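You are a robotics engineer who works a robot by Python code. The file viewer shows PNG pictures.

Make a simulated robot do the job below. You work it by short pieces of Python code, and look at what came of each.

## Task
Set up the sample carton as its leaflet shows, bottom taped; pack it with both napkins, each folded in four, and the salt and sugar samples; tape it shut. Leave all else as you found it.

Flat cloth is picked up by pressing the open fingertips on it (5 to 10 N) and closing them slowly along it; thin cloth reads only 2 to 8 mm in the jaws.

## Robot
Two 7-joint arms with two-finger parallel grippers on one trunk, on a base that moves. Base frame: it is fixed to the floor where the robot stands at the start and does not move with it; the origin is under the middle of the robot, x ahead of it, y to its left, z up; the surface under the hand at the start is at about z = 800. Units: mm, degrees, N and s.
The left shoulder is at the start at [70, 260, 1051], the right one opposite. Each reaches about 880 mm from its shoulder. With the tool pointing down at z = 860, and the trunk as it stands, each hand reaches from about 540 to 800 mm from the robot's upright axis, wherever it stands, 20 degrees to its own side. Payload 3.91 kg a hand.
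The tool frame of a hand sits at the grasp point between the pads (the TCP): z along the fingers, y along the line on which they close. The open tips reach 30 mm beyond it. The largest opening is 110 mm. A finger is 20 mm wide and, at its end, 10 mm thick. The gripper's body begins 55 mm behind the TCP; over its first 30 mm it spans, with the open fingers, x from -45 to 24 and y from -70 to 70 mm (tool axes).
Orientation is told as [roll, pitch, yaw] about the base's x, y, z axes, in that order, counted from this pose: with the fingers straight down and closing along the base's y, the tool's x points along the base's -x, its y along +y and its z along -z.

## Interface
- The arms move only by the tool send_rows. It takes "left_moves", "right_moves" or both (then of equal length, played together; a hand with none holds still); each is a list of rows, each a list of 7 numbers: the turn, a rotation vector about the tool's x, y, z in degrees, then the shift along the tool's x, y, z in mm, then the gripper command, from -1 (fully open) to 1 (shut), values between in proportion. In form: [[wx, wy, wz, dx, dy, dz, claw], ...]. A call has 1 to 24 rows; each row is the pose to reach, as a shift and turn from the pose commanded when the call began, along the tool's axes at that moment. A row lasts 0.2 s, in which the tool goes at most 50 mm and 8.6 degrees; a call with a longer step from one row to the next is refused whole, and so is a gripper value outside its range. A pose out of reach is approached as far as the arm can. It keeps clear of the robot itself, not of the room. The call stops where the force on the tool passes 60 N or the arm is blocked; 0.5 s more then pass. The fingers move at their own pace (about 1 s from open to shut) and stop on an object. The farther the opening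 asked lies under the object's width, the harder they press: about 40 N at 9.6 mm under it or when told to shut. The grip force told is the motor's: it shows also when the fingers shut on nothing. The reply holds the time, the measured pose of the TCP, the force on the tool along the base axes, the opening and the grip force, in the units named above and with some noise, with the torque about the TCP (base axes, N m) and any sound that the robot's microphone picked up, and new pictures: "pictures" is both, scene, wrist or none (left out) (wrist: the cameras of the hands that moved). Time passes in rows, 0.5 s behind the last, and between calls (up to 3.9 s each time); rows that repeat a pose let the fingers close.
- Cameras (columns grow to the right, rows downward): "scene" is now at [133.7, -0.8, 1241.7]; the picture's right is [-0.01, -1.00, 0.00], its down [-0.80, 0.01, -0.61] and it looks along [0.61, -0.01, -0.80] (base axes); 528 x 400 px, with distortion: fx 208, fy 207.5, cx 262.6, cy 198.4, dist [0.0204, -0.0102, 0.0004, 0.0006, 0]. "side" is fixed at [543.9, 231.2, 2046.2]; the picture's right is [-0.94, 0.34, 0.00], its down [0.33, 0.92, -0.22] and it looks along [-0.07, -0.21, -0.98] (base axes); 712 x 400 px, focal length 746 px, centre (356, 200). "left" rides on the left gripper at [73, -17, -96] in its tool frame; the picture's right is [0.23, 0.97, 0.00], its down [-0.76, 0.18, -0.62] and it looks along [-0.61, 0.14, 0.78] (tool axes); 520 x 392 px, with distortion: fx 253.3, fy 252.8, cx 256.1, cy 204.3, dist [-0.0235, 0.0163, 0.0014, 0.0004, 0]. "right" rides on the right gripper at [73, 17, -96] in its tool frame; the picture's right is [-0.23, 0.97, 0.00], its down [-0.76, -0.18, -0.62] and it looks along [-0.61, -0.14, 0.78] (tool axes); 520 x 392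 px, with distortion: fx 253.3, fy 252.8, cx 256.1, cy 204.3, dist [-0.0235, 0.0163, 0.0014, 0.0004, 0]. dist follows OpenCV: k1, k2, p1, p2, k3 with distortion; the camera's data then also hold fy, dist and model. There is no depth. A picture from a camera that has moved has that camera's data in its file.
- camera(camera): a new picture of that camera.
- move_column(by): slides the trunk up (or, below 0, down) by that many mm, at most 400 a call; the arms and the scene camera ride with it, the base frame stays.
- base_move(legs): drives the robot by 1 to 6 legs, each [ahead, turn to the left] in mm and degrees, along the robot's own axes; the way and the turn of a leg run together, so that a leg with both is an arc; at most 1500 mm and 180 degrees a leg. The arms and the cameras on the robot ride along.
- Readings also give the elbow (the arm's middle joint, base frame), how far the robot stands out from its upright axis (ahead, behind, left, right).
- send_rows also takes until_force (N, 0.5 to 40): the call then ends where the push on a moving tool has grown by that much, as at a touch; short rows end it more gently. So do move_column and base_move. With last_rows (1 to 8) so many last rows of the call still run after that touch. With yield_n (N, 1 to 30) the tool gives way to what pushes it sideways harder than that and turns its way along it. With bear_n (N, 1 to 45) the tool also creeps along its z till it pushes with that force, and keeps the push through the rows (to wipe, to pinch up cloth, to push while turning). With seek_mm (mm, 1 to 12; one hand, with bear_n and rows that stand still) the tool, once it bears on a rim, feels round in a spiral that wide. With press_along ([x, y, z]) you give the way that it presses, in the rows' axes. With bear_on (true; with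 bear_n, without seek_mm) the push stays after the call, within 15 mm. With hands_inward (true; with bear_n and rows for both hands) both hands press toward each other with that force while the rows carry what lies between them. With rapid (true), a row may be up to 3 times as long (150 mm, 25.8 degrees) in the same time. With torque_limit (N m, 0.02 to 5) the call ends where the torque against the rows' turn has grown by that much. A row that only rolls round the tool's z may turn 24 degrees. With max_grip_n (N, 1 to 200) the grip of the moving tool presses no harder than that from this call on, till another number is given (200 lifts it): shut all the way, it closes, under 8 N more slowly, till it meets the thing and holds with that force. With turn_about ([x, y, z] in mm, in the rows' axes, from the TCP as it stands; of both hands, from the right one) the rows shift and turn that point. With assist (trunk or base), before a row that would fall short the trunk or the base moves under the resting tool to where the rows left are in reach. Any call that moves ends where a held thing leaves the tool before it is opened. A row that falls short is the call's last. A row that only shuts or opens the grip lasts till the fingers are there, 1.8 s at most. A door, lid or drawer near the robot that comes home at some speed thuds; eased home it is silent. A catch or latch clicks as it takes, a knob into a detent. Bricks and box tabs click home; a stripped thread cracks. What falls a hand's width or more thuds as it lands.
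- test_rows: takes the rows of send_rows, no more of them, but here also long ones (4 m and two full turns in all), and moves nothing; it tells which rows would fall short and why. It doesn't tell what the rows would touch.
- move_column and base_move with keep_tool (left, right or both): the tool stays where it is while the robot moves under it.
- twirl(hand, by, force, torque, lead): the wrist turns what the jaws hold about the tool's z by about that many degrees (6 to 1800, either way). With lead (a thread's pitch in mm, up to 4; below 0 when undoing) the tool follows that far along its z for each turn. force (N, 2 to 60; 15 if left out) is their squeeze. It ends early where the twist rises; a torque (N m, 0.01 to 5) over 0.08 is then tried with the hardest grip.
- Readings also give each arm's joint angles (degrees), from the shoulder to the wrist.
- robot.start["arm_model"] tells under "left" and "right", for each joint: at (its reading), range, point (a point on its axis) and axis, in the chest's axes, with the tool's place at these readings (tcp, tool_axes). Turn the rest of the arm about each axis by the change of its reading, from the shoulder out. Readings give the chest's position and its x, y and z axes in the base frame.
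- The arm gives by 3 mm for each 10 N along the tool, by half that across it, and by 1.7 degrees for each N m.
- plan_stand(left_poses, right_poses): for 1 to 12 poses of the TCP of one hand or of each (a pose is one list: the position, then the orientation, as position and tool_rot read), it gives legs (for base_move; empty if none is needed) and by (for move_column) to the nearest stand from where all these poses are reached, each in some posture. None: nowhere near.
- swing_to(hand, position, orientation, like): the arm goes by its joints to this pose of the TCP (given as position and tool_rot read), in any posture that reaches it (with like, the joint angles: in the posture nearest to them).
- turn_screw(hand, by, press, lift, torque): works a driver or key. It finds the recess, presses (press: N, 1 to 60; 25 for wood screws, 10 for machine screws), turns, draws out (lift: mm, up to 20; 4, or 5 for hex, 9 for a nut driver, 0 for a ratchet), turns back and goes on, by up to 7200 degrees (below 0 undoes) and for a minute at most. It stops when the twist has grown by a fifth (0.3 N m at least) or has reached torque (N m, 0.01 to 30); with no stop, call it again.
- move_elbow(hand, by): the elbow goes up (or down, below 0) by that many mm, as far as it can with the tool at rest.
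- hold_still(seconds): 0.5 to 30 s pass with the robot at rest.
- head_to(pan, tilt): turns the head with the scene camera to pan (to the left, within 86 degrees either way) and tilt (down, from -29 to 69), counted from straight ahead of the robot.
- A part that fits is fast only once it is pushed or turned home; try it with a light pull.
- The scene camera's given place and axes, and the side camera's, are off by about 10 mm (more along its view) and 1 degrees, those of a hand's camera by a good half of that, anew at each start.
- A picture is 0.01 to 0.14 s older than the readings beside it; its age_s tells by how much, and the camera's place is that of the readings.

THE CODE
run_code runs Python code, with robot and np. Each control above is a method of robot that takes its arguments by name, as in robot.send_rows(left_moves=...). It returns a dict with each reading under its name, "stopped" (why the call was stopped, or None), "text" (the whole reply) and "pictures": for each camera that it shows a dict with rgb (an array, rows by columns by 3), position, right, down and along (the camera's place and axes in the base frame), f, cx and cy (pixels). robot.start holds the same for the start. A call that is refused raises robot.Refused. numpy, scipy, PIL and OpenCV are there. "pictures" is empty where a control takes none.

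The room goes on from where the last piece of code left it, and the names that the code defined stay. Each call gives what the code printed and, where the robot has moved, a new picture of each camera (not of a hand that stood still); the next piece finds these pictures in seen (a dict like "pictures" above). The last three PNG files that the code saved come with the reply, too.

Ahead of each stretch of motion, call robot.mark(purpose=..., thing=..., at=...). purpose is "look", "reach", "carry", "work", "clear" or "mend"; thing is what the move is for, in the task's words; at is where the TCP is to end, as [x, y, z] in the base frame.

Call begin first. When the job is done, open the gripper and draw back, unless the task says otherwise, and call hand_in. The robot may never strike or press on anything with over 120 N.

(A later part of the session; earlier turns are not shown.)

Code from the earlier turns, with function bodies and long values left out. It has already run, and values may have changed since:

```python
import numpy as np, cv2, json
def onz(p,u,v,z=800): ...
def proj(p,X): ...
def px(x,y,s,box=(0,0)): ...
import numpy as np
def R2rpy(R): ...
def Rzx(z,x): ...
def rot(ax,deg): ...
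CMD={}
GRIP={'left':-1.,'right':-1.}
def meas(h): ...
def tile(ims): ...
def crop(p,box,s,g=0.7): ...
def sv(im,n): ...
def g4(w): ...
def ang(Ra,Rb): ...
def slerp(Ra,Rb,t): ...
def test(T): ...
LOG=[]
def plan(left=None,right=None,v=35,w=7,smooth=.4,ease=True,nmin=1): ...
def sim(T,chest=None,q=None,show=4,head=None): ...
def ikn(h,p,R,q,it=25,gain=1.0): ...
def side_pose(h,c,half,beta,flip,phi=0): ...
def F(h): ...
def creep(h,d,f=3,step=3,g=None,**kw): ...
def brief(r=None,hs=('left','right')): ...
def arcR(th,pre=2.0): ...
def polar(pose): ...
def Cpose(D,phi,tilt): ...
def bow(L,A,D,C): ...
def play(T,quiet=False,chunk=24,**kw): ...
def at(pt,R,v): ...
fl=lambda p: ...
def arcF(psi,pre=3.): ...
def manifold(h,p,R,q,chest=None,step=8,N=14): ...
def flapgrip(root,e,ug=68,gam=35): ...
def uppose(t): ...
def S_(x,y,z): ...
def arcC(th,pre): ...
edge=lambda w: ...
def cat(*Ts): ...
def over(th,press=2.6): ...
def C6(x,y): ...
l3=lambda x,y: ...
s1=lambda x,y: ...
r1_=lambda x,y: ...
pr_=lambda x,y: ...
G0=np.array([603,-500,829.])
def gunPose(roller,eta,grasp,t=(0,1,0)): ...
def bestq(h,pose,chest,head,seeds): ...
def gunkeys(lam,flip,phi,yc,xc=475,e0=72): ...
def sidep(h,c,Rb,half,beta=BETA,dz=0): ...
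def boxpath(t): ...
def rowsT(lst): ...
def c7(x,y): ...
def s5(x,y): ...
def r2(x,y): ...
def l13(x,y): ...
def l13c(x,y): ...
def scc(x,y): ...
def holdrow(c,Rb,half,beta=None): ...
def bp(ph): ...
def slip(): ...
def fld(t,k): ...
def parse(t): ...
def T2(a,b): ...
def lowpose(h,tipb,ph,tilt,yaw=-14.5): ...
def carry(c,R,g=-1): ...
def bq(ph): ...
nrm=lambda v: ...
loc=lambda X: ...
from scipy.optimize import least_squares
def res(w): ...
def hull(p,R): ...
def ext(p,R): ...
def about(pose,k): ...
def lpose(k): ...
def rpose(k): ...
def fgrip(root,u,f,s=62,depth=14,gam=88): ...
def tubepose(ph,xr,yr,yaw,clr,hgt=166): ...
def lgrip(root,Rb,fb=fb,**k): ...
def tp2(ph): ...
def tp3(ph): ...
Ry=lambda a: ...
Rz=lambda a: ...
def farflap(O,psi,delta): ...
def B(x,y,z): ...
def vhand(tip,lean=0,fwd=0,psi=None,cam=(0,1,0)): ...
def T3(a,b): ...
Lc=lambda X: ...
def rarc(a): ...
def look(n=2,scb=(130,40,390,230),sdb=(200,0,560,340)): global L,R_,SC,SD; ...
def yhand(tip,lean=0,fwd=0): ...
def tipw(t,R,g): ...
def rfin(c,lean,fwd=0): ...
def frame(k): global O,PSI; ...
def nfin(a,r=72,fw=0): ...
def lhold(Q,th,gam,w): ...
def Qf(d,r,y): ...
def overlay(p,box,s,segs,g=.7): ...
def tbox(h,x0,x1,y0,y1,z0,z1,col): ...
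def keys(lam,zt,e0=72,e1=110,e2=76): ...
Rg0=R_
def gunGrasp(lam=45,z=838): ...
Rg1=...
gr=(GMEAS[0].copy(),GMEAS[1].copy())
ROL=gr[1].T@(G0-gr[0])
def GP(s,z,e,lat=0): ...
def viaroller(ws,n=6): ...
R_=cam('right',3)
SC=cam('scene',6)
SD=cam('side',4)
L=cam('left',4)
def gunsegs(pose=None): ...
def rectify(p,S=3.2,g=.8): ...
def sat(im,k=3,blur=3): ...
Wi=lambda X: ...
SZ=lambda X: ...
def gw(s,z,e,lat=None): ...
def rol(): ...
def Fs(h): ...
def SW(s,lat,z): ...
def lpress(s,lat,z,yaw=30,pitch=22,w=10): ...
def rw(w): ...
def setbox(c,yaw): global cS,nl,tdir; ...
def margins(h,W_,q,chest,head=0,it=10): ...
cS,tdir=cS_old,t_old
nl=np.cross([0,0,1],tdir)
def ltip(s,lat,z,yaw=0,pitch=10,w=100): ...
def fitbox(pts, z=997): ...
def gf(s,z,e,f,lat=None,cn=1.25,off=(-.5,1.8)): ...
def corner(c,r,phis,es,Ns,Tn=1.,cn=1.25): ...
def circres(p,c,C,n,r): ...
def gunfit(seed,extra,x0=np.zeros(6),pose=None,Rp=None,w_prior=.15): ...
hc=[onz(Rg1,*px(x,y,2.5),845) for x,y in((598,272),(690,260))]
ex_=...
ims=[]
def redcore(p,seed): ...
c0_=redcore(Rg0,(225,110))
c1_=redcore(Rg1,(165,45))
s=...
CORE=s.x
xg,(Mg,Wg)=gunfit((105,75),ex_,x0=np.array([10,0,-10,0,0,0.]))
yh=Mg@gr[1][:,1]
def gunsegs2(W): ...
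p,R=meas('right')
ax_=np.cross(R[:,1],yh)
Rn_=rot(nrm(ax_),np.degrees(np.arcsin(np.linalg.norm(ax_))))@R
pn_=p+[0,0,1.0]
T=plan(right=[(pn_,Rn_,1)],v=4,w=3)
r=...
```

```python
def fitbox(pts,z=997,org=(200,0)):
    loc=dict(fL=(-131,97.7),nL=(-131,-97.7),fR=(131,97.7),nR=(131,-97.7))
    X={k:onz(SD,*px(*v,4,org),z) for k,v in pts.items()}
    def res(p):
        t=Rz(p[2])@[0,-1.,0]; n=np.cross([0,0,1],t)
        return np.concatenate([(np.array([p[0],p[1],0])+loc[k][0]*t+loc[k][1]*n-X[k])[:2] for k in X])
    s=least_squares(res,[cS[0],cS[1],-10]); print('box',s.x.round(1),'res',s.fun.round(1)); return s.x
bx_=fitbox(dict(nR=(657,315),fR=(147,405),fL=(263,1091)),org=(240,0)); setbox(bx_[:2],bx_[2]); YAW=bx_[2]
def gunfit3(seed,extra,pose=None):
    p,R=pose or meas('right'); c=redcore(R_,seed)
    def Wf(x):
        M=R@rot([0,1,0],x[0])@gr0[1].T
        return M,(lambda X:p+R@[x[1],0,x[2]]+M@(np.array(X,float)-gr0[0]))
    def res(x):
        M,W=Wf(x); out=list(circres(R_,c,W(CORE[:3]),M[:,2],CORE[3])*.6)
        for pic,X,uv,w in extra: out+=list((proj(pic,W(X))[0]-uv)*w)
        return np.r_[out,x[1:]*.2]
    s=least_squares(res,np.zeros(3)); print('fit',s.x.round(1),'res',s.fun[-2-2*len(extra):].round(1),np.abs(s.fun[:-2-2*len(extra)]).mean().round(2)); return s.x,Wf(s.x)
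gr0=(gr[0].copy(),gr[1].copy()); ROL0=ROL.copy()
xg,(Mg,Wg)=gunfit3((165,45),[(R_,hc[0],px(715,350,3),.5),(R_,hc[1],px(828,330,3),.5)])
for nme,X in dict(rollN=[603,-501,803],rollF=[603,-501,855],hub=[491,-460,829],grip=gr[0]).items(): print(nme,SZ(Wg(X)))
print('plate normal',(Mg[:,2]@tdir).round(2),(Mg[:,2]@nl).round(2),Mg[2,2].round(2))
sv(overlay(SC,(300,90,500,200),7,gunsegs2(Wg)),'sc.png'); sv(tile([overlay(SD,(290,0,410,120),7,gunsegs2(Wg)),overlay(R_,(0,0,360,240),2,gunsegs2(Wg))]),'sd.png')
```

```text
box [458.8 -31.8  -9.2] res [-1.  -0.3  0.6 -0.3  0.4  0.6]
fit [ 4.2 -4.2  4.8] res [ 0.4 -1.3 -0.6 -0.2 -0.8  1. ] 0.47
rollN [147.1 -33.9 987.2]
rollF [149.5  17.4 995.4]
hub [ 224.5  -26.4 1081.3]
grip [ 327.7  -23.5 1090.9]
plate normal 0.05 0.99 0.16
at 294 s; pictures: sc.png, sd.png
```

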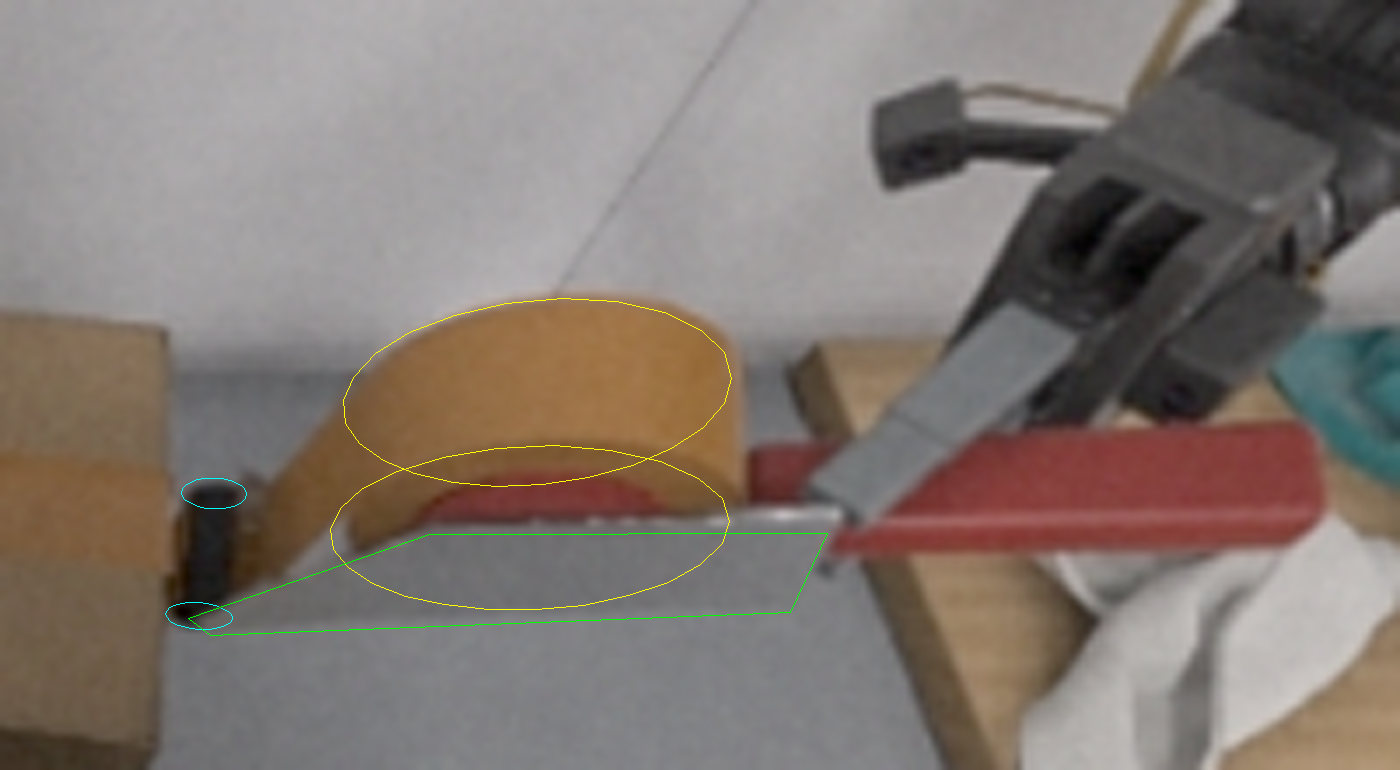

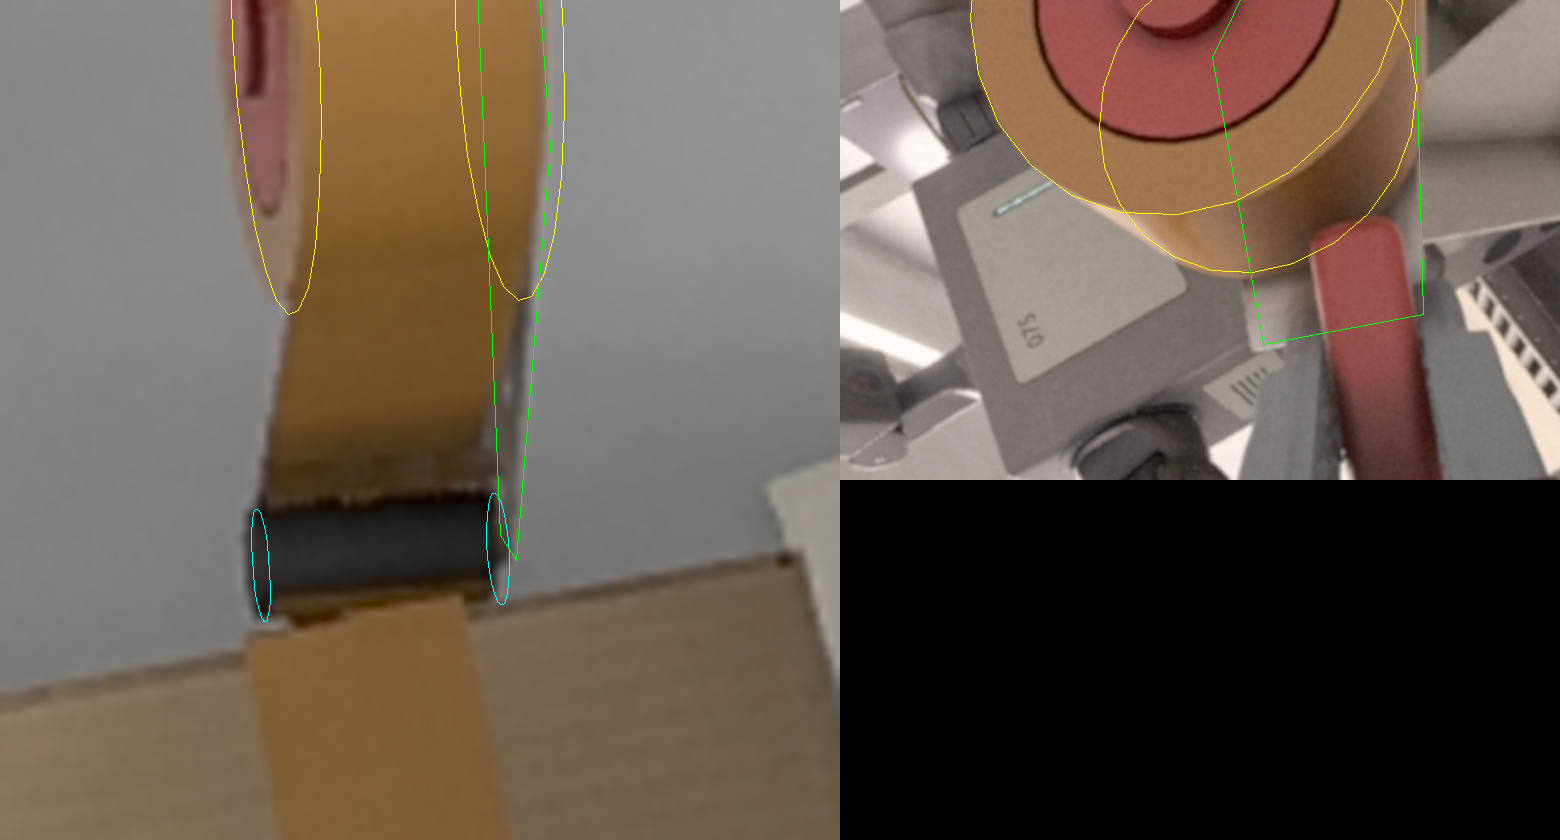

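```python
Rg_=gr0[1]@rot([0,1,0],-4.5); gr=(gr0[0]-Rg_@[-1.5,0,1.5],Rg_); ROL=gr[1].T@(G0-gr[0]); print(ROL.round(1),rol())
_play0=play
def play(T,quiet=False,chunk=24,**kw):
    start={h:CMD[h] for h in T}
    r=_play0(T,quiet,chunk,**kw)
    if r['stopped'] and 'row\'s line' in str(r['stopped']) and not kw.get('bear_n') and not kw.get('yield_n'):
        for h in ('left','right'):
            if h not in T: CMD[h]=meas(h)
    return r
robot.mark(purpose='mend',thing='tape gun set upright at the right wall',at=fl(gw(151,978,66)[0]))
LAT=-2.5
T=plan(right=viaroller([rw(gw(151,988,66)),rw(gw(151,978,66))],n=4),v=12,w=3); sim(T,show=0); r=test(T)
if 'every row' in r['text']:
    r=play(T,until_force=7); print(rol(),Fs('right'),Fs('left'))
    look(scb=(230,60,500,230),sdb=(240,0,480,300))
```

```text
[146.8  30.3 140.8] [148.1  -3.2 993. ]
right worst 1.3
TEST 10 rows: every row is in reach
NOTE ['stops so far: 1, the hardest at 67 N']
stopped: None | clock 298.1
R [419.1, -323.6, 1126.8] [-63.9, -27.6, -146.2] F [0.5, 0.1, -3.9] M [-0.4, 0.03, 0.03] w 21.8 39.6 q [116, 38, -146, 86, -72, 89, -80]
[151.1  -4.6 979.7] [-0.2  0.5 -3.9] [-0.1  1.2 17.7]
at 298 s; pictures: scene, right, side, sc.png, sd.png
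```

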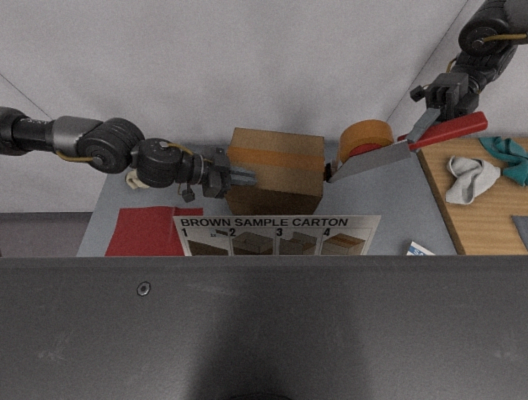

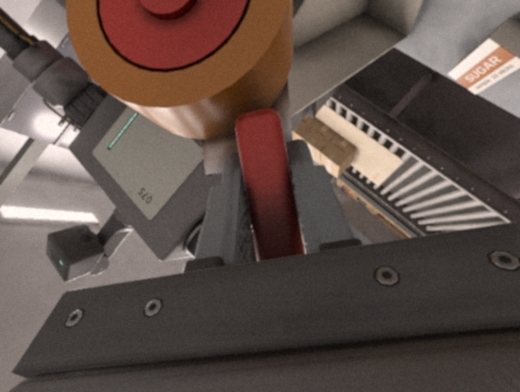

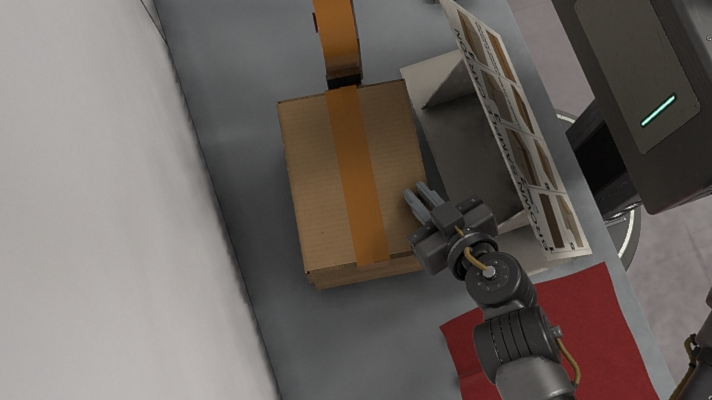

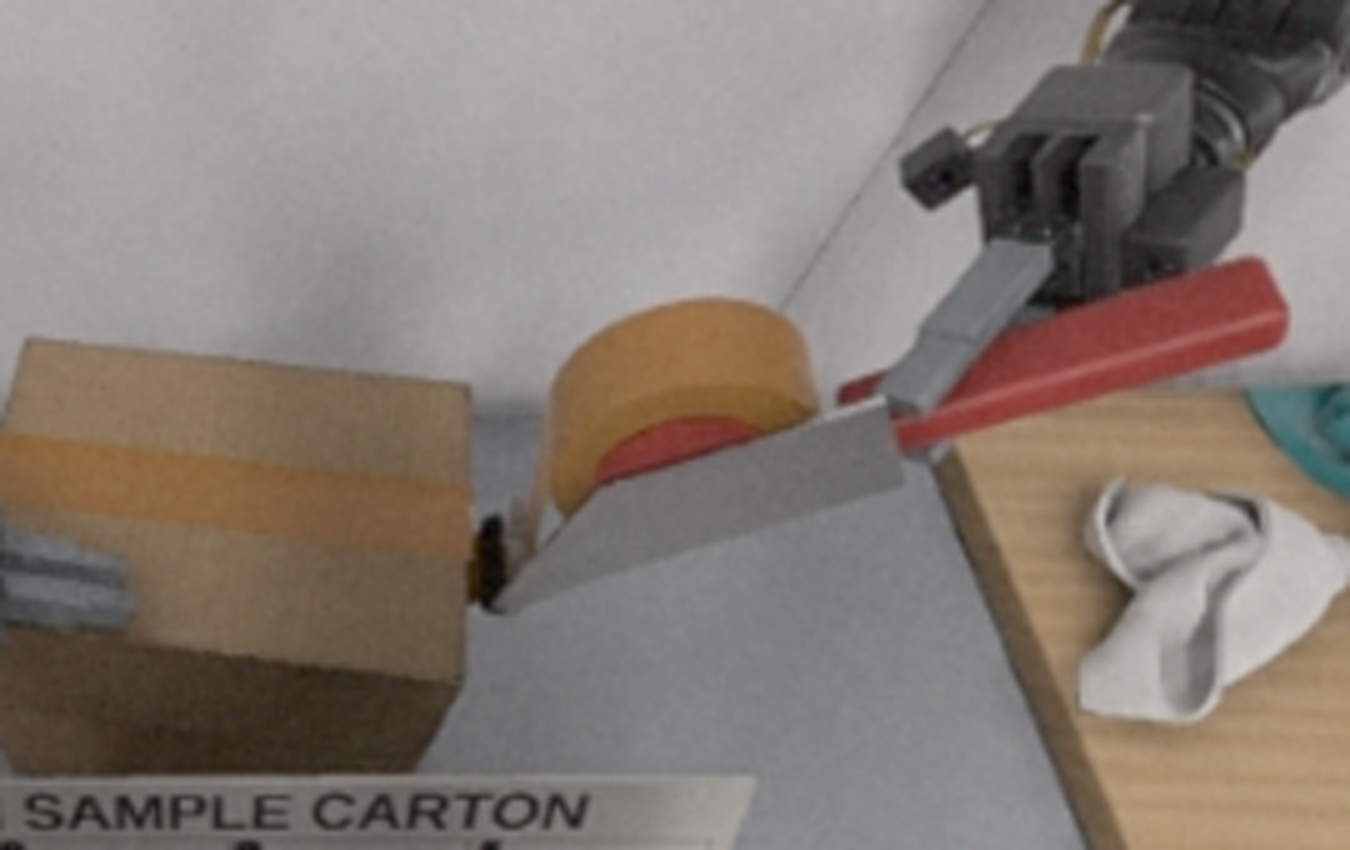

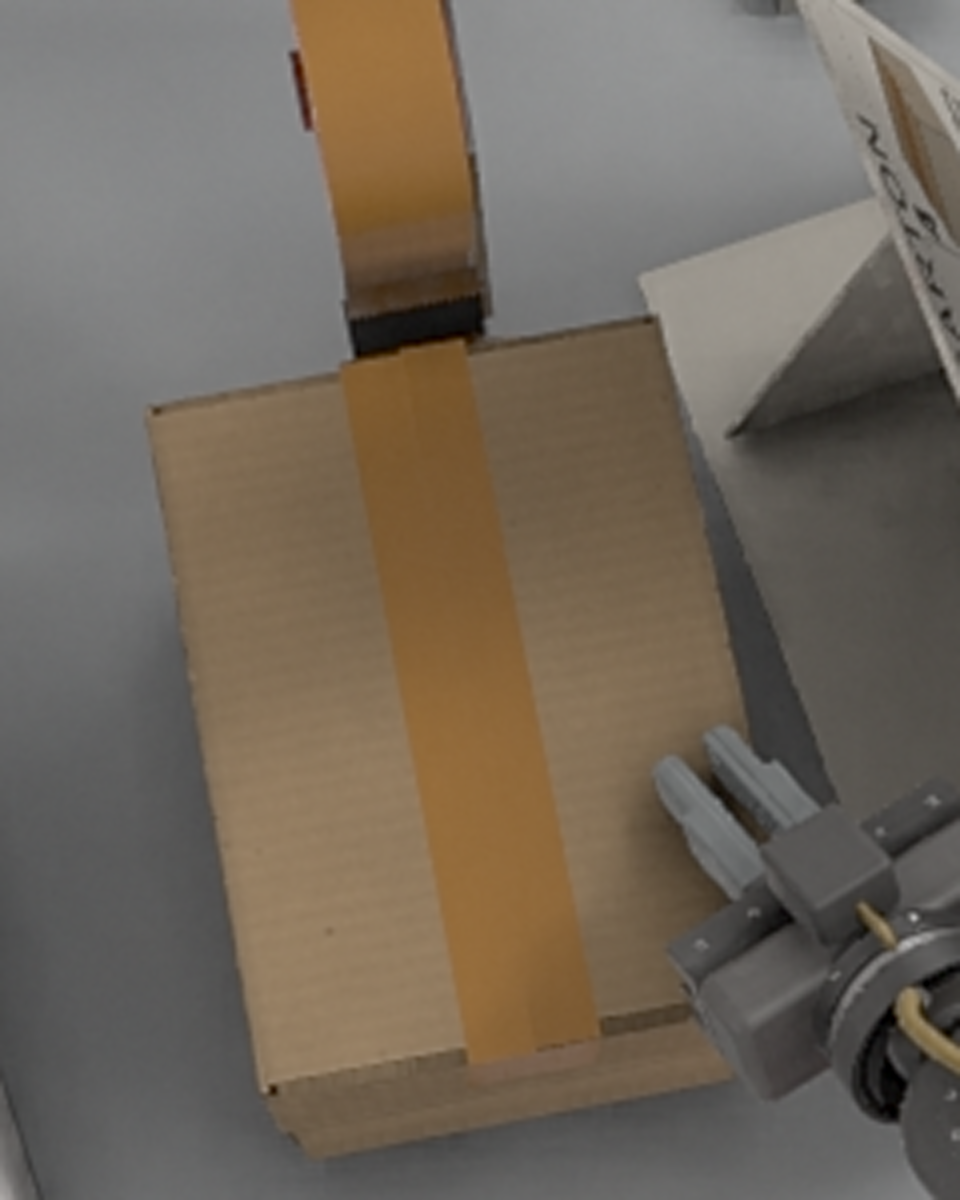

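```python
LAT=0
robot.mark(purpose='work',thing='tape down the right wall, then cut with the gun\'s blade',at=fl(gw(146,935,87)[0]))
T=plan(right=[gw(144.5,976,67)],v=4,w=2)
r=play(T); print(rol(),Fs('right'),Fs('left'))
f=Fs('right')[0]; s_=144.5-float(np.clip((4-f)*1.0,-2,3))
T=plan(right=[gw(s_,970,67),gw(s_,935,68)],v=6,w=2); t_=test(T)
if 'every row' in t_['text'] and f<8:
    r=play(T,until_force=9); print(rol(),Fs('right'),Fs('left'))
    if not r['stopped'] and Fs('right')[0]>1.5:
        T=plan(right=viaroller([rw(gw(s_+1.5,935,87))]),v=15,w=4)
        r=play(T); print(rol(),Fs('right'),Fs('left'))
look(scb=(230,60,500,230),sdb=(240,0,480,300))
```

```text
NOTE ['stops so far: 1, the hardest at 67 N']
stopped: None | clock 299.2
R [423.4, -315.3, 1126.8] [-63.1, -28.6, -147.1] F [0.7, -0.1, -3.9] M [-0.38, 0.03, 0.02] w 21.8 39.7 q [115, 38, -143, 86, -73, 88, -78]
[145.2  -1.  976.8] [-0.   0.7 -3.9] [-0.1  1.4 18.3]
TEST 9 rows: every row is in reach
NOTE ['stops so far: 1, the hardest at 67 N']
stopped: None | clock 301.4
R [423.9, -310.6, 1088.0] [-62.4, -29.1, -147.4] F [0.1, -2.2, -3.3] M [-0.54, 0.06, 0.0] w 21.8 39.7 q [108, 39, -138, 85, -72, 83, -75]
[142.6  -1.3 936.1] [ 2.2  0.5 -3.3] [-0.1  1.5 18. ]
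NOTE ['heard: snap', 'stops so far: 1, the hardest at 67 N']
stopped: None | clock 303.3
R [432.4, -256.4, 1126.4] [-43.4, -40.7, -158.0] F [-0.6, -6.5, 1.5] M [-0.58, 0.19, 0.04] w 21.8 39.9 q [114, 33, -130, 90, -71, 76, -48]
[146.   -2.2 937.3] [6.5 0.5 1.5] [ 0.1  1.7 17. ]
at 303 s; pictures: scene, right, side, sc.png, sd.png
```

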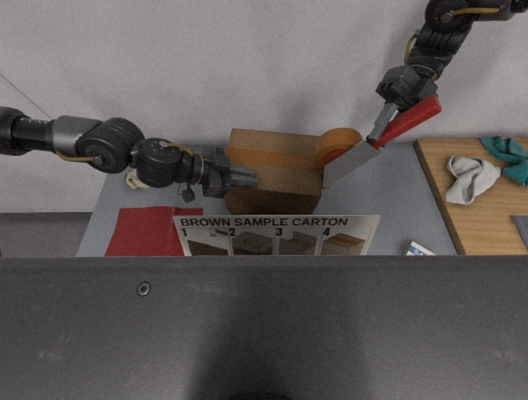

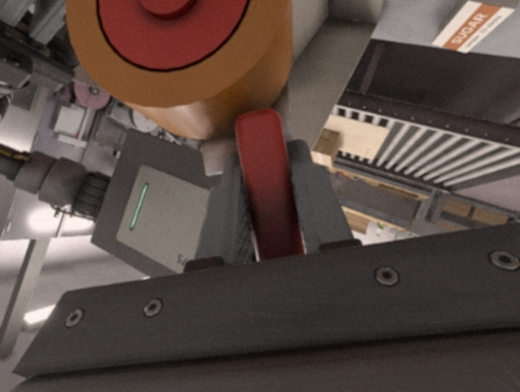

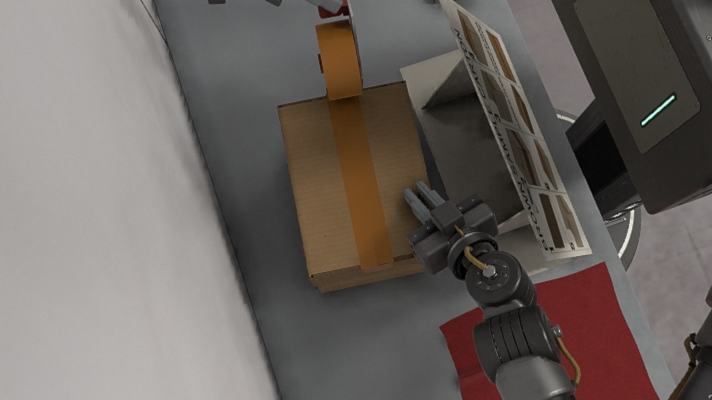

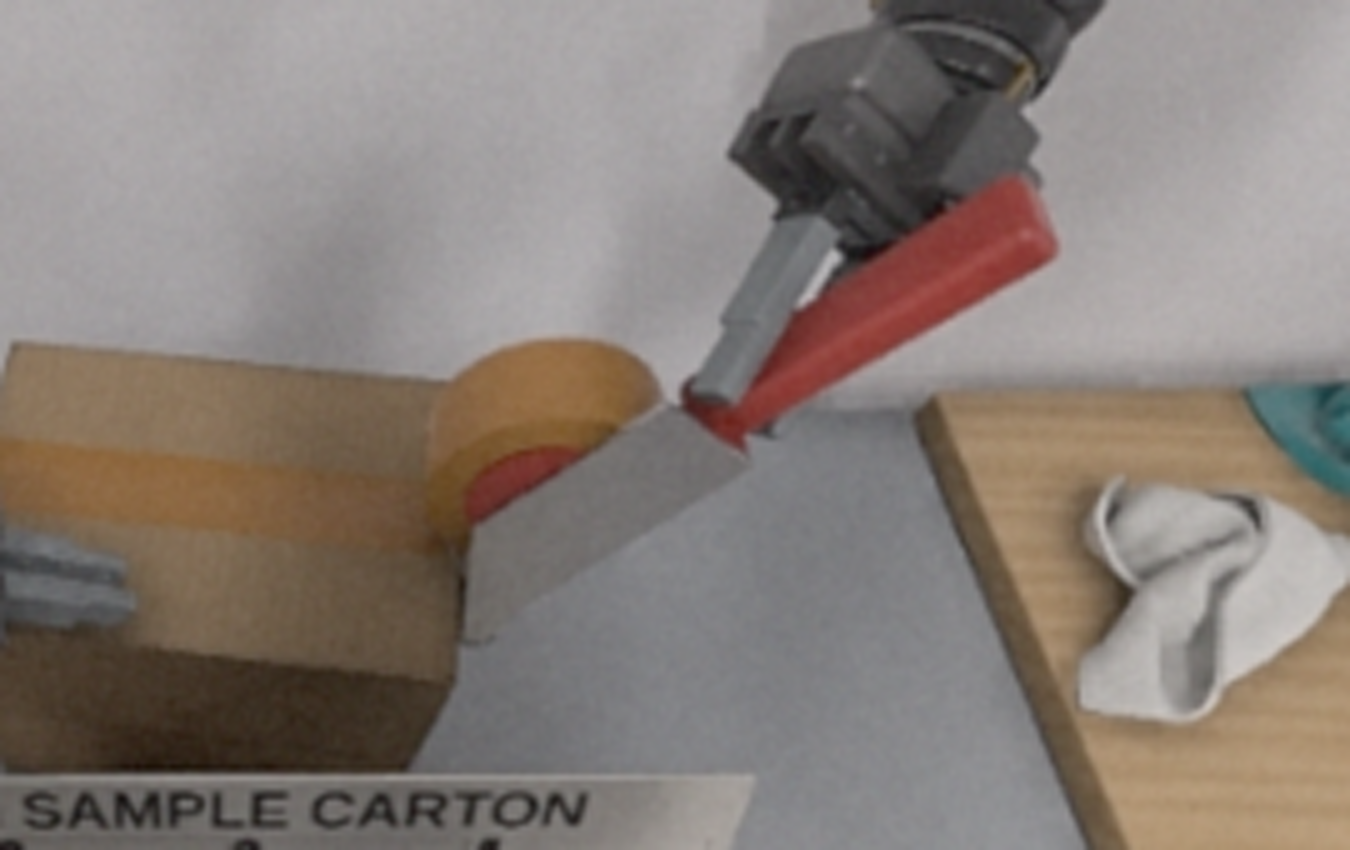

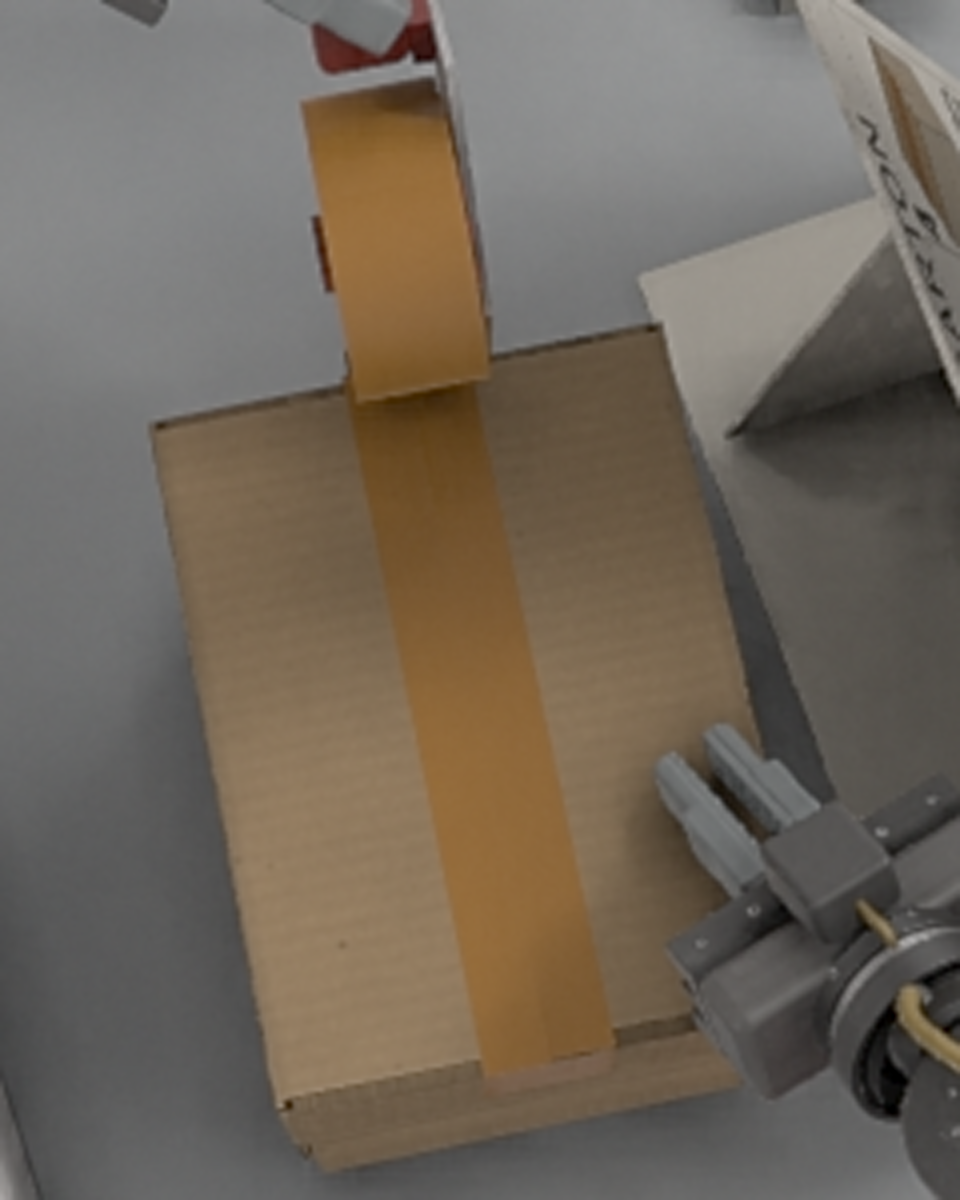

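```python
def pl(t):
    d={}
    for l in t.split('\n'):
        k,_,v=l.partition(': ')
        try: d[k]=json.loads(v)
        except Exception: d[k]=v
    return d
for i,t in enumerate(LOG):
    d=pl(t)
    if 75<d['clock']<175:
        print(i,d['clock'],'L',np.round(d['left_position']).astype(int).tolist(),np.round(d['left_tool_rot']).astype(int).tolist(),d['left_wrist_force'],d['left_moment'],round(d['left_gripper_width']),'| R',np.round(d['right_position']).astype(int).tolist(),np.round(d['right_tool_rot']).astype(int).tolist(),d['right_wrist_force'],d['right_moment'],round(d['right_gripper_width']),[k for k in d if k.startswith('stopped') or k.startswith('heard') or 'bear' in k or 'press' in k])
```

```text
27 76.3 L [349, -73, 834] [-1, -6, -89] [-2.8, 5.0, 22.7] [0.32, -1.14, 0.33] 110 | R [518, -134, 1012] [-15, 0, 180] [-0.1, -1.3, 0.0] [-0.09, 0.05, -0.01] 108 ['left_still pressing with']
28 78.0 L [349, -73, 834] [-1, -6, -89] [-2.5, 4.5, 22.5] [0.33, -1.16, 0.32] 110 | R [518, -107, 1020] [-16, 0, 180] [-0.4, -1.4, 3.6] [0.07, 0.11, -0.01] 47 ['left_still pressing with']
29 79.1 L [349, -73, 834] [-1, -6, -89] [-3.0, 4.9, 24.1] [0.34, -1.21, 0.33] 110 | R [518, -106, 1020] [-15, 0, 180] [0.1, -1.1, 0.7] [0.0, 0.05, 0.01] 46 ['left_still pressing with', 'stopped in row 3 (right hand)']
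30 79.7 L [349, -73, 834] [-1, -6, -89] [-2.5, 4.9, 24.2] [0.35, -1.25, 0.32] 110 | R [518, -106, 1020] [-15, 0, 180] [0.1, -0.9, 5.9] [0.12, 0.07, 0.03] 46 ['left_still pressing with']
31 82.7 L [366, -30, 1091] [-2, -9, -90] [-2.0, 0.0, 2.6] [0.04, -0.07, 0.04] 110 | R [518, -107, 1020] [-15, 0, -180] [-0.3, -0.9, 7.5] [0.19, 0.06, 0.06] 46 []
32 86.5 L [503, 330, 1116] [64, -13, -135] [0.9, 0.0, 0.3] [0.05, 0.07, -0.06] 110 | R [523, 52, 970] [-4, 0, -180] [-2.1, -3.7, 8.8] [-0.06, 0.13, 0.1] 46 ['stopped in row 17 (right hand)']
33 89.6 L [504, 329, 1117] [64, -13, -135] [0.4, -0.4, 0.0] [0.02, 0.04, 0.0] 110 | R [523, -119, 1070] [-4, 0, -180] [0.3, -0.1, 0.1] [0.0, 0.04, 0.0] 46 []
34 94.4 L [526, 199, 898] [90, 0, -135] [0.6, -0.5, 0.1] [0.03, 0.02, 0.01] 110 | R [528, -239, 892] [-90, 0, 135] [0.6, 0.0, -0.2] [-0.03, 0.02, 0.04] 109 []
35 97.2 L [526, 194, 898] [90, 0, -135] [0.8, 2.1, 0.4] [0.02, 0.02, 0.01] 110 | R [529, -130, 892] [-90, 0, 135] [0.7, -3.0, 0.1] [-0.04, 0.03, 0.02] 109 []
36 98.3 L [526, 193, 898] [90, 0, -135] [-0.3, 9.8, -0.3] [0.01, 0.02, 0.12] 110 | R [528, -130, 892] [-91, 0, 134] [0.6, -10.2, -0.1] [0.08, 0.03, -0.11] 109 []
37 102.8 L [470, 171, 1005] [54, -30, -129] [1.1, 3.2, 0.1] [0.16, 0.04, -0.08] 110 | R [444, -142, 1000] [-55, -30, 121] [0.1, -3.0, 0.0] [-0.15, 0.07, 0.13] 109 []
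38 106.8 L [474, 235, 918] [90, 0, -157] [1.1, -0.3, 0.2] [0.05, 0.02, -0.1] 110 | R [406, -232, 932] [-90, 0, 139] [0.4, 0.0, -0.2] [-0.05, 0.02, 0.01] 109 []
39 108.5 L [445, 166, 898] [90, 0, -154] [1.0, -0.3, 0.0] [0.0, 0.0, -0.09] 110 | R [402, -269, 898] [-90, 0, 142] [0.7, 0.0, -0.2] [-0.05, 0.02, 0.05] 109 []
40 111.6 L [445, 167, 898] [90, 0, -153] [2.4, 15.9, 1.3] [-0.05, 0.04, -0.01] 110 | R [413, -159, 898] [-90, 0, 142] [-1.6, -16.9, 2.0] [-0.02, 0.05, -0.07] 109 []
41 113.7 L [465, 167, 922] [90, 0, -153] [2.1, 14.2, -0.6] [0.05, 0.04, 0.06] 110 | R [433, -159, 922] [-90, 0, 142] [-0.8, -14.5, -0.6] [0.02, 0.03, -0.08] 109 []
42 116.2 L [489, 166, 969] [79, -17, -153] [2.5, 14.2, -1.1] [-0.02, -0.07, 0.09] 110 | R [450, -159, 968] [-79, -17, 138] [-1.3, -15.0, -0.9] [0.08, 0.09, -0.13] 109 []
43 119.8 L [500, 159, 1007] [53, -44, -142] [1.3, 2.5, 0.0] [0.15, 0.03, -0.11] 110 | R [448, -154, 1007] [-53, -44, 123] [-0.1, -2.5, 0.2] [-0.14, 0.07, 0.14] 109 []
44 124.2 L [484, 185, 938] [83, -21, -159] [0.9, -0.2, 0.8] [0.0, 0.03, -0.07] 110 | R [413, -158, 935] [-84, -23, 139] [0.7, -0.8, 0.3] [-0.09, 0.04, 0.03] 109 ['stopped in row 12 (left hand)']
45 127.2 L [463, 178, 896] [90, 0, -159] [5.1, 18.1, 0.8] [-0.16, 0.13, 0.05] 110 | R [392, -142, 896] [-91, 0, 139] [-4.3, -19.4, 1.9] [0.16, 0.01, -0.07] 109 []
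46 132.4 L [481, 172, 981] [67, -27, -144] [1.9, 17.0, 0.9] [0.24, 0.05, -0.09] 110 | R [457, -152, 980] [-73, -30, 142] [1.0, -16.7, 1.1] [0.39, -0.32, -0.39] 109 []
47 136.3 L [533, 153, 983] [35, -50, -125] [0.6, 0.1, 0.7] [0.03, 0.01, -0.02] 110 | R [459, -148, 978] [-42, -55, 120] [0.4, -0.5, -0.6] [-0.08, 0.05, 0.09] 109 []
48 139.1 L [532, 151, 983] [35, -50, -125] [1.4, 1.7, 0.0] [0.06, 0.06, -0.18] 110 | R [440, -129, 963] [-43, -59, 110] [0.5, -1.0, -0.7] [-0.11, 0.07, 0.02] 109 []
49 142.7 L [365, 180, 1009] [88, -45, 173] [0.9, -0.3, 0.4] [0.05, 0.02, -0.11] 45 | R [461, -290, 1060] [0, -58, 90] [0.5, 0.3, 0.0] [-0.05, 0.05, 0.02] 109 []
50 144.6 L [358, 130, 1011] [88, -46, 176] [1.5, -0.1, 0.5] [-0.04, 0.03, -0.11] 3 | R [462, -290, 1060] [0, -58, 90] [0.5, 0.1, 0.2] [-0.06, 0.06, 0.03] 109 []
51 147.3 L [468, 92, 1120] [60, -86, -150] [1.1, 0.3, -0.4] [0.06, -0.06, -0.11] 3 | R [462, -290, 1060] [0, -58, 90] [0.8, 0.4, 0.1] [-0.07, 0.07, 0.06] 109 []
52 150.3 L [572, 71, 1101] [-89, -48, -2] [7.1, -7.5, 29.4] [-0.14, 0.77, -0.02] 3 | R [460, -292, 1060] [0, -58, 90] [0.7, 0.2, -0.1] [-0.04, 0.08, 0.06] 109 []
53 153.1 L [560, 76, 1100] [-89, -26, -2] [1.2, -0.1, -1.1] [0.15, -0.18, -0.15] 3 | R [462, -290, 1060] [0, -58, 90] [0.7, 0.1, -0.1] [-0.04, 0.07, 0.05] 109 []
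54 154.7 L [574, 77, 1034] [-89, -23, -5] [0.9, -0.1, -1.2] [0.14, -0.2, -0.1] 3 | R [462, -290, 1060] [0, -58, 90] [0.8, 0.2, -0.1] [-0.04, 0.09, 0.07] 109 []
55 156.6 L [575, 76, 1021] [-89, -23, -5] [0.8, 0.2, 0.9] [0.09, -0.03, -0.12] 3 | R [462, -290, 1060] [0, -58, 90] [0.7, 0.1, -0.1] [-0.04, 0.07, 0.05] 109 ['stopped in row 7 (left hand)']
56 160.5 L [569, 83, 1044] [-88, -50, -7] [0.7, 0.2, 0.5] [-0.26, 0.1, -0.14] 3 | R [457, -249, 1088] [-38, -16, -170] [0.9, 0.2, 0.0] [-0.04, 0.09, 0.05] 55 []
57 164.3 L [560, 91, 1057] [-82, -77, -13] [0.7, -0.6, 0.6] [-0.29, 0.37, -0.17] 3 | R [449, -172, 1098] [0, 18, -95] [0.3, 0.2, -0.1] [-0.04, 0.03, 0.01] 0 []
58 169.1 L [563, 92, 1055] [-84, -73, -12] [1.3, 1.7, -0.6] [0.0, 0.14, -0.27] 3 | R [453, -86, 1068] [0, 7, -95] [1.1, -2.5, 3.6] [-0.06, 0.01, -0.04] 0 ['stopped in row 12 (right hand)']
59 172.4 L [568, 90, 1054] [-86, -70, -10] [1.7, -0.3, -2.1] [-0.26, 0.06, -0.08] 3 | R [414, 196, 1091] [-1, 20, -95] [-0.1, -0.9, 20.6] [-0.19, 0.25, -0.03] 0 []
at 303 s; pictures: none, as the robot has not moved
```

```python
bx_=fitbox(dict(nR=(662,323),fR=(151,423),fL=(279,1108)),org=(240,0)); cS_g,YAW_g=cS.copy(),YAW
def gunpts(p,R):
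    M=R@gr[1].T; W=lambda X:p+M@(np.array(X,float)-gr[0]); th=np.linspace(0,2*np.pi,13)
    P_=[W([603+13*np.cos(t),-501+13*np.sin(t),z]) for t in th for z in(800,855)]+[W([493+54*np.cos(t),-459+54*np.sin(t),z]) for t in th for z in(800,860)]+[W([x,y,z]) for x in(295,430) for y in(-530,-495) for z in(815,850)]
    return np.array(P_)
w1=gw(172,946,85)
Rh=gr[1]; ph=gr[0]
WR=[w1,(np.array([420,-350,1115.]),slerp(w1[1],Rh,.25),1),(np.array([405,-440,1040.]),slerp(w1[1],Rh,.65),1),(ph+[0,0,90],slerp(w1[1],Rh,.97),1),(ph+[0,0,14],Rh,1)]
setbox(bx_[:2],bx_[2]); YAW=bx_[2]
def sq(h,s,z,roll=0,pitch=0,lat=0,w=110):
    sg=1 if h=='left' else -1
    zt=np.cos(np.radians(pitch))*sg*tdir+np.array([0,0,-np.sin(np.radians(pitch))]); R=Rzx(zt,[0,0,-1])
    return SW(-sg*s,lat,z)-R@[0,0,30],R,g4(w)
pl_,Rl_=meas('left')
WL=[(CMD['left'][0]+[0,0,4],CMD['left'][1],GRIP['left']),(pl_+[0,0,18]-25*tdir,Rl_,g4(30)),ltip(-165,-35,1012,12,20,80),sq('left',168,950,0,7),sq('left',150,917,0,0)]
T=plan(left=WL,right=WR,v=30,w=6); print(len(T['left'])); sim(T,show=3)
for i,(p_,R_2,g) in enumerate(T['right']):
    if i%2==0:
        G_=gunpts(p_,R_2); print(i,'gun',G_.min(0).round(),G_.max(0).round(),'s_min',min(SZ(x)[0] for x in G_ if x[2]<1005 or True),'hand',ext(p_,R_2))
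r=test(T)
```

```text
box [456.9 -26.   -8.3] res [-0.4 -0.   0.2 -0.6  0.1  0.6]
21
l 0 0.1 [82, 43, -109, 135, -17, -23, 79] el [ 363.  492. 1225.] j5 [ 368.  266. 1164.] j6 [ 352.  200. 1128.]
l 3 0.1 [83, 45, -109, 136, -17, -21, 80] el [ 355.  504. 1236.] j5 [ 367.  278. 1175.] j6 [ 354.  211. 1138.]
l 6 0.0 [83, 51, -108, 134, -15, -12, 75] el [ 326.  535. 1239.] j5 [ 371.  315. 1174.] j6 [ 369.  246. 1137.]
l 9 0.0 [80, 58, -108, 125, -11, 8, 65] el [ 288.  565. 1231.] j5 [ 386.  369. 1147.] j6 [ 403.  303. 1111.]
l 12 0.0 [76, 59, -109, 113, -6, 26, 58] el [ 280.  568. 1217.] j5 [ 410.  405. 1111.] j6 [ 442.  346. 1072.]
l 15 0.0 [70, 52, -108, 96, 0, 45, 55] el [ 306.  538. 1181.] j5 [ 449.  407. 1050.] j6 [ 490.  356. 1009.]
l 18 0.0 [61, 45, -105, 82, 6, 58, 55] el [ 319.  504. 1132.] j5 [464. 394. 985.] j6 [511. 348. 944.]
l 20 0.2 [57, 42, -103, 78, 8, 61, 55] el [ 317.  490. 1109.] j5 [461. 385. 956.] j6 [510. 340. 917.]
left worst 0.2
r 0 0.2 [115, 34, -132, 90, -71, 77, -50] el [ 375. -452. 1395.] j5 [ 550. -327. 1303.] j6 [ 564. -353. 1231.]
r 3 0.0 [120, 43, -134, 96, -71, 66, -52] el [ 333. -502. 1405.] j5 [ 518. -383. 1326.] j6 [ 533. -405. 1253.]
r 6 0.0 [125, 55, -133, 106, -67, 47, -49] el [ 273. -559. 1396.] j5 [ 462. -434. 1337.] j6 [ 481. -442. 1263.]
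r 9 0.0 [129, 67, -134, 116, -65, 26, -50] el [ 211. -602. 1366.] j5 [ 401. -473. 1321.] j6 [ 422. -471. 1247.]
r 12 0.0 [130, 81, -137, 123, -61, 4, -58] el [ 144. -632. 1312.] j5 [ 341. -511. 1276.] j6 [ 362. -496. 1204.]
r 15 0.1 [124, 95, -143, 124, -44, -16, -79] el [  70. -640. 1249.] j5 [ 277. -549. 1188.] j6 [ 306. -517. 1124.]
r 18 0.0 [95, 90, -144, 117, -3, -21, -96] el [  89. -640. 1254.] j5 [ 236. -561. 1090.] j6 [ 279. -526. 1036.]
r 20 0.0 [84, 84, -144, 113, 11, -21, -97] el [ 125. -636. 1246.] j5 [ 231. -560. 1051.] j6 [ 276. -525.  999.]
right worst 0.2
0 gun [ 396. -329.  925.] [ 473. -129. 1225.] s_min 107.9 hand (array([ 396., -404., 1069.]), array([ 602., -194., 1284.]))
2 gun [ 384. -367.  925.] [ 475. -166. 1226.] s_min 144.9 hand (array([ 393., -443., 1069.]), array([ 587., -231., 1294.]))
4 gun [ 363. -392.  914.] [ 508. -202. 1216.] s_min 177.8 hand (array([ 397., -468., 1060.]), array([ 565., -262., 1303.]))
6 gun [ 343. -418.  903.] [ 539. -238. 1194.] s_min 211.5 hand (array([ 393., -491., 1044.]), array([ 550., -292., 1296.]))
8 gun [ 327. -439.  896.] [ 567. -270. 1164.] s_min 242.4 hand (array([ 376., -510., 1027.]), array([ 531., -319., 1276.]))
10 gun [ 312. -462.  894.] [ 589. -303. 1127.] s_min 274.4 hand (array([ 351., -528., 1007.]), array([ 508., -348., 1253.]))
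12 gun [ 301. -483.  892.] [ 605. -335. 1080.] s_min 304.4 hand (array([ 311., -544.,  980.]), array([ 487., -375., 1225.]))
14 gun [ 295. -505.  885.] [ 615. -367. 1021.] s_min 334.2 hand (array([ 276., -563.,  943.]), array([ 463., -403., 1178.]))
16 gun [ 294. -522.  883.] [ 617. -393.  960.] s_min 358.9 hand (array([ 246., -578.,  909.]), array([ 438., -425., 1124.]))
18 gun [ 294. -530.  844.] [ 616. -404.  908.] s_min 369.4 hand (array([ 237., -585.,  859.]), array([ 435., -435., 1065.]))
20 gun [ 295. -530.  814.] [ 616. -405.  874.] s_min 369.8 hand (array([ 235., -584.,  825.]), array([ 435., -435., 1028.]))
TEST 21 rows: every row is in reach
at 303 s; pictures: scene, side
```

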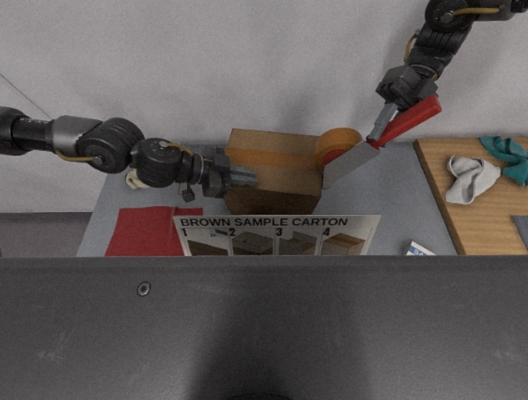

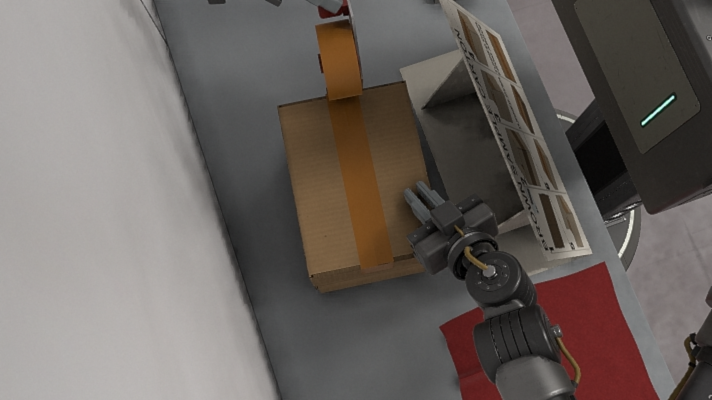

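```python
robot.mark(purpose='carry',thing='tape gun, back to its place',at=fl(gr[0]))
r=play(T)
if not r['stopped']:
    r=creep('right',[0,0,-19],f=4,step=3)
    print(F('right'),meas('right')[0].round(1),gr[0].round(1))
look(scb=(130,60,500,260),sdb=(200,0,560,340)); sv(tile([crop(L,(0,0,520,392),1.6),crop(R_,(0,0,520,392),1.6)]),'lr.png')
```

```text
NOTE ['stops so far: 1, the hardest at 67 N']
stopped: None | clock 308.0
L [483.0, 151.1, 915.7] [21.7, -89.8, -120.0] F [1.2, -0.3, 0.5] M [0.08, 0.0, -0.13] w 110.1 0.1 q [57, 42, -103, 78, 8, 61, 54]
R [395.5, -503.2, 853.3] [-1.4, 40.0, -171.6] F [0.2, -0.4, -4.1] M [-0.12, 0.36, 0.03] w 21.8 39.8 q [67, 85, -125, 113, 8, -20, -97]
NOTE ['stops so far: 1, the hardest at 67 N']
stopped: stopped in row 7 (right hand): the force on the tool changed by as much as was asked; the commanded pose now lies on the row's line, as far along as the tool got | clock 309.9
R [394.9, -503.1, 841.4] [-0.6, 41.8, -171.1] F [0.3, 0.0, -0.9] M [-0.16, -0.23, 0.0] w 21.8 39.6 q [64, 83, -126, 111, 14, -20, -99]
[ 0.3  0.  -0.9] [ 394.9 -503.1  841.4] [ 397.7 -503.8  840.4]
at 310 s; pictures: scene, right, left, side, sc.png, sd.png, lr.png
```

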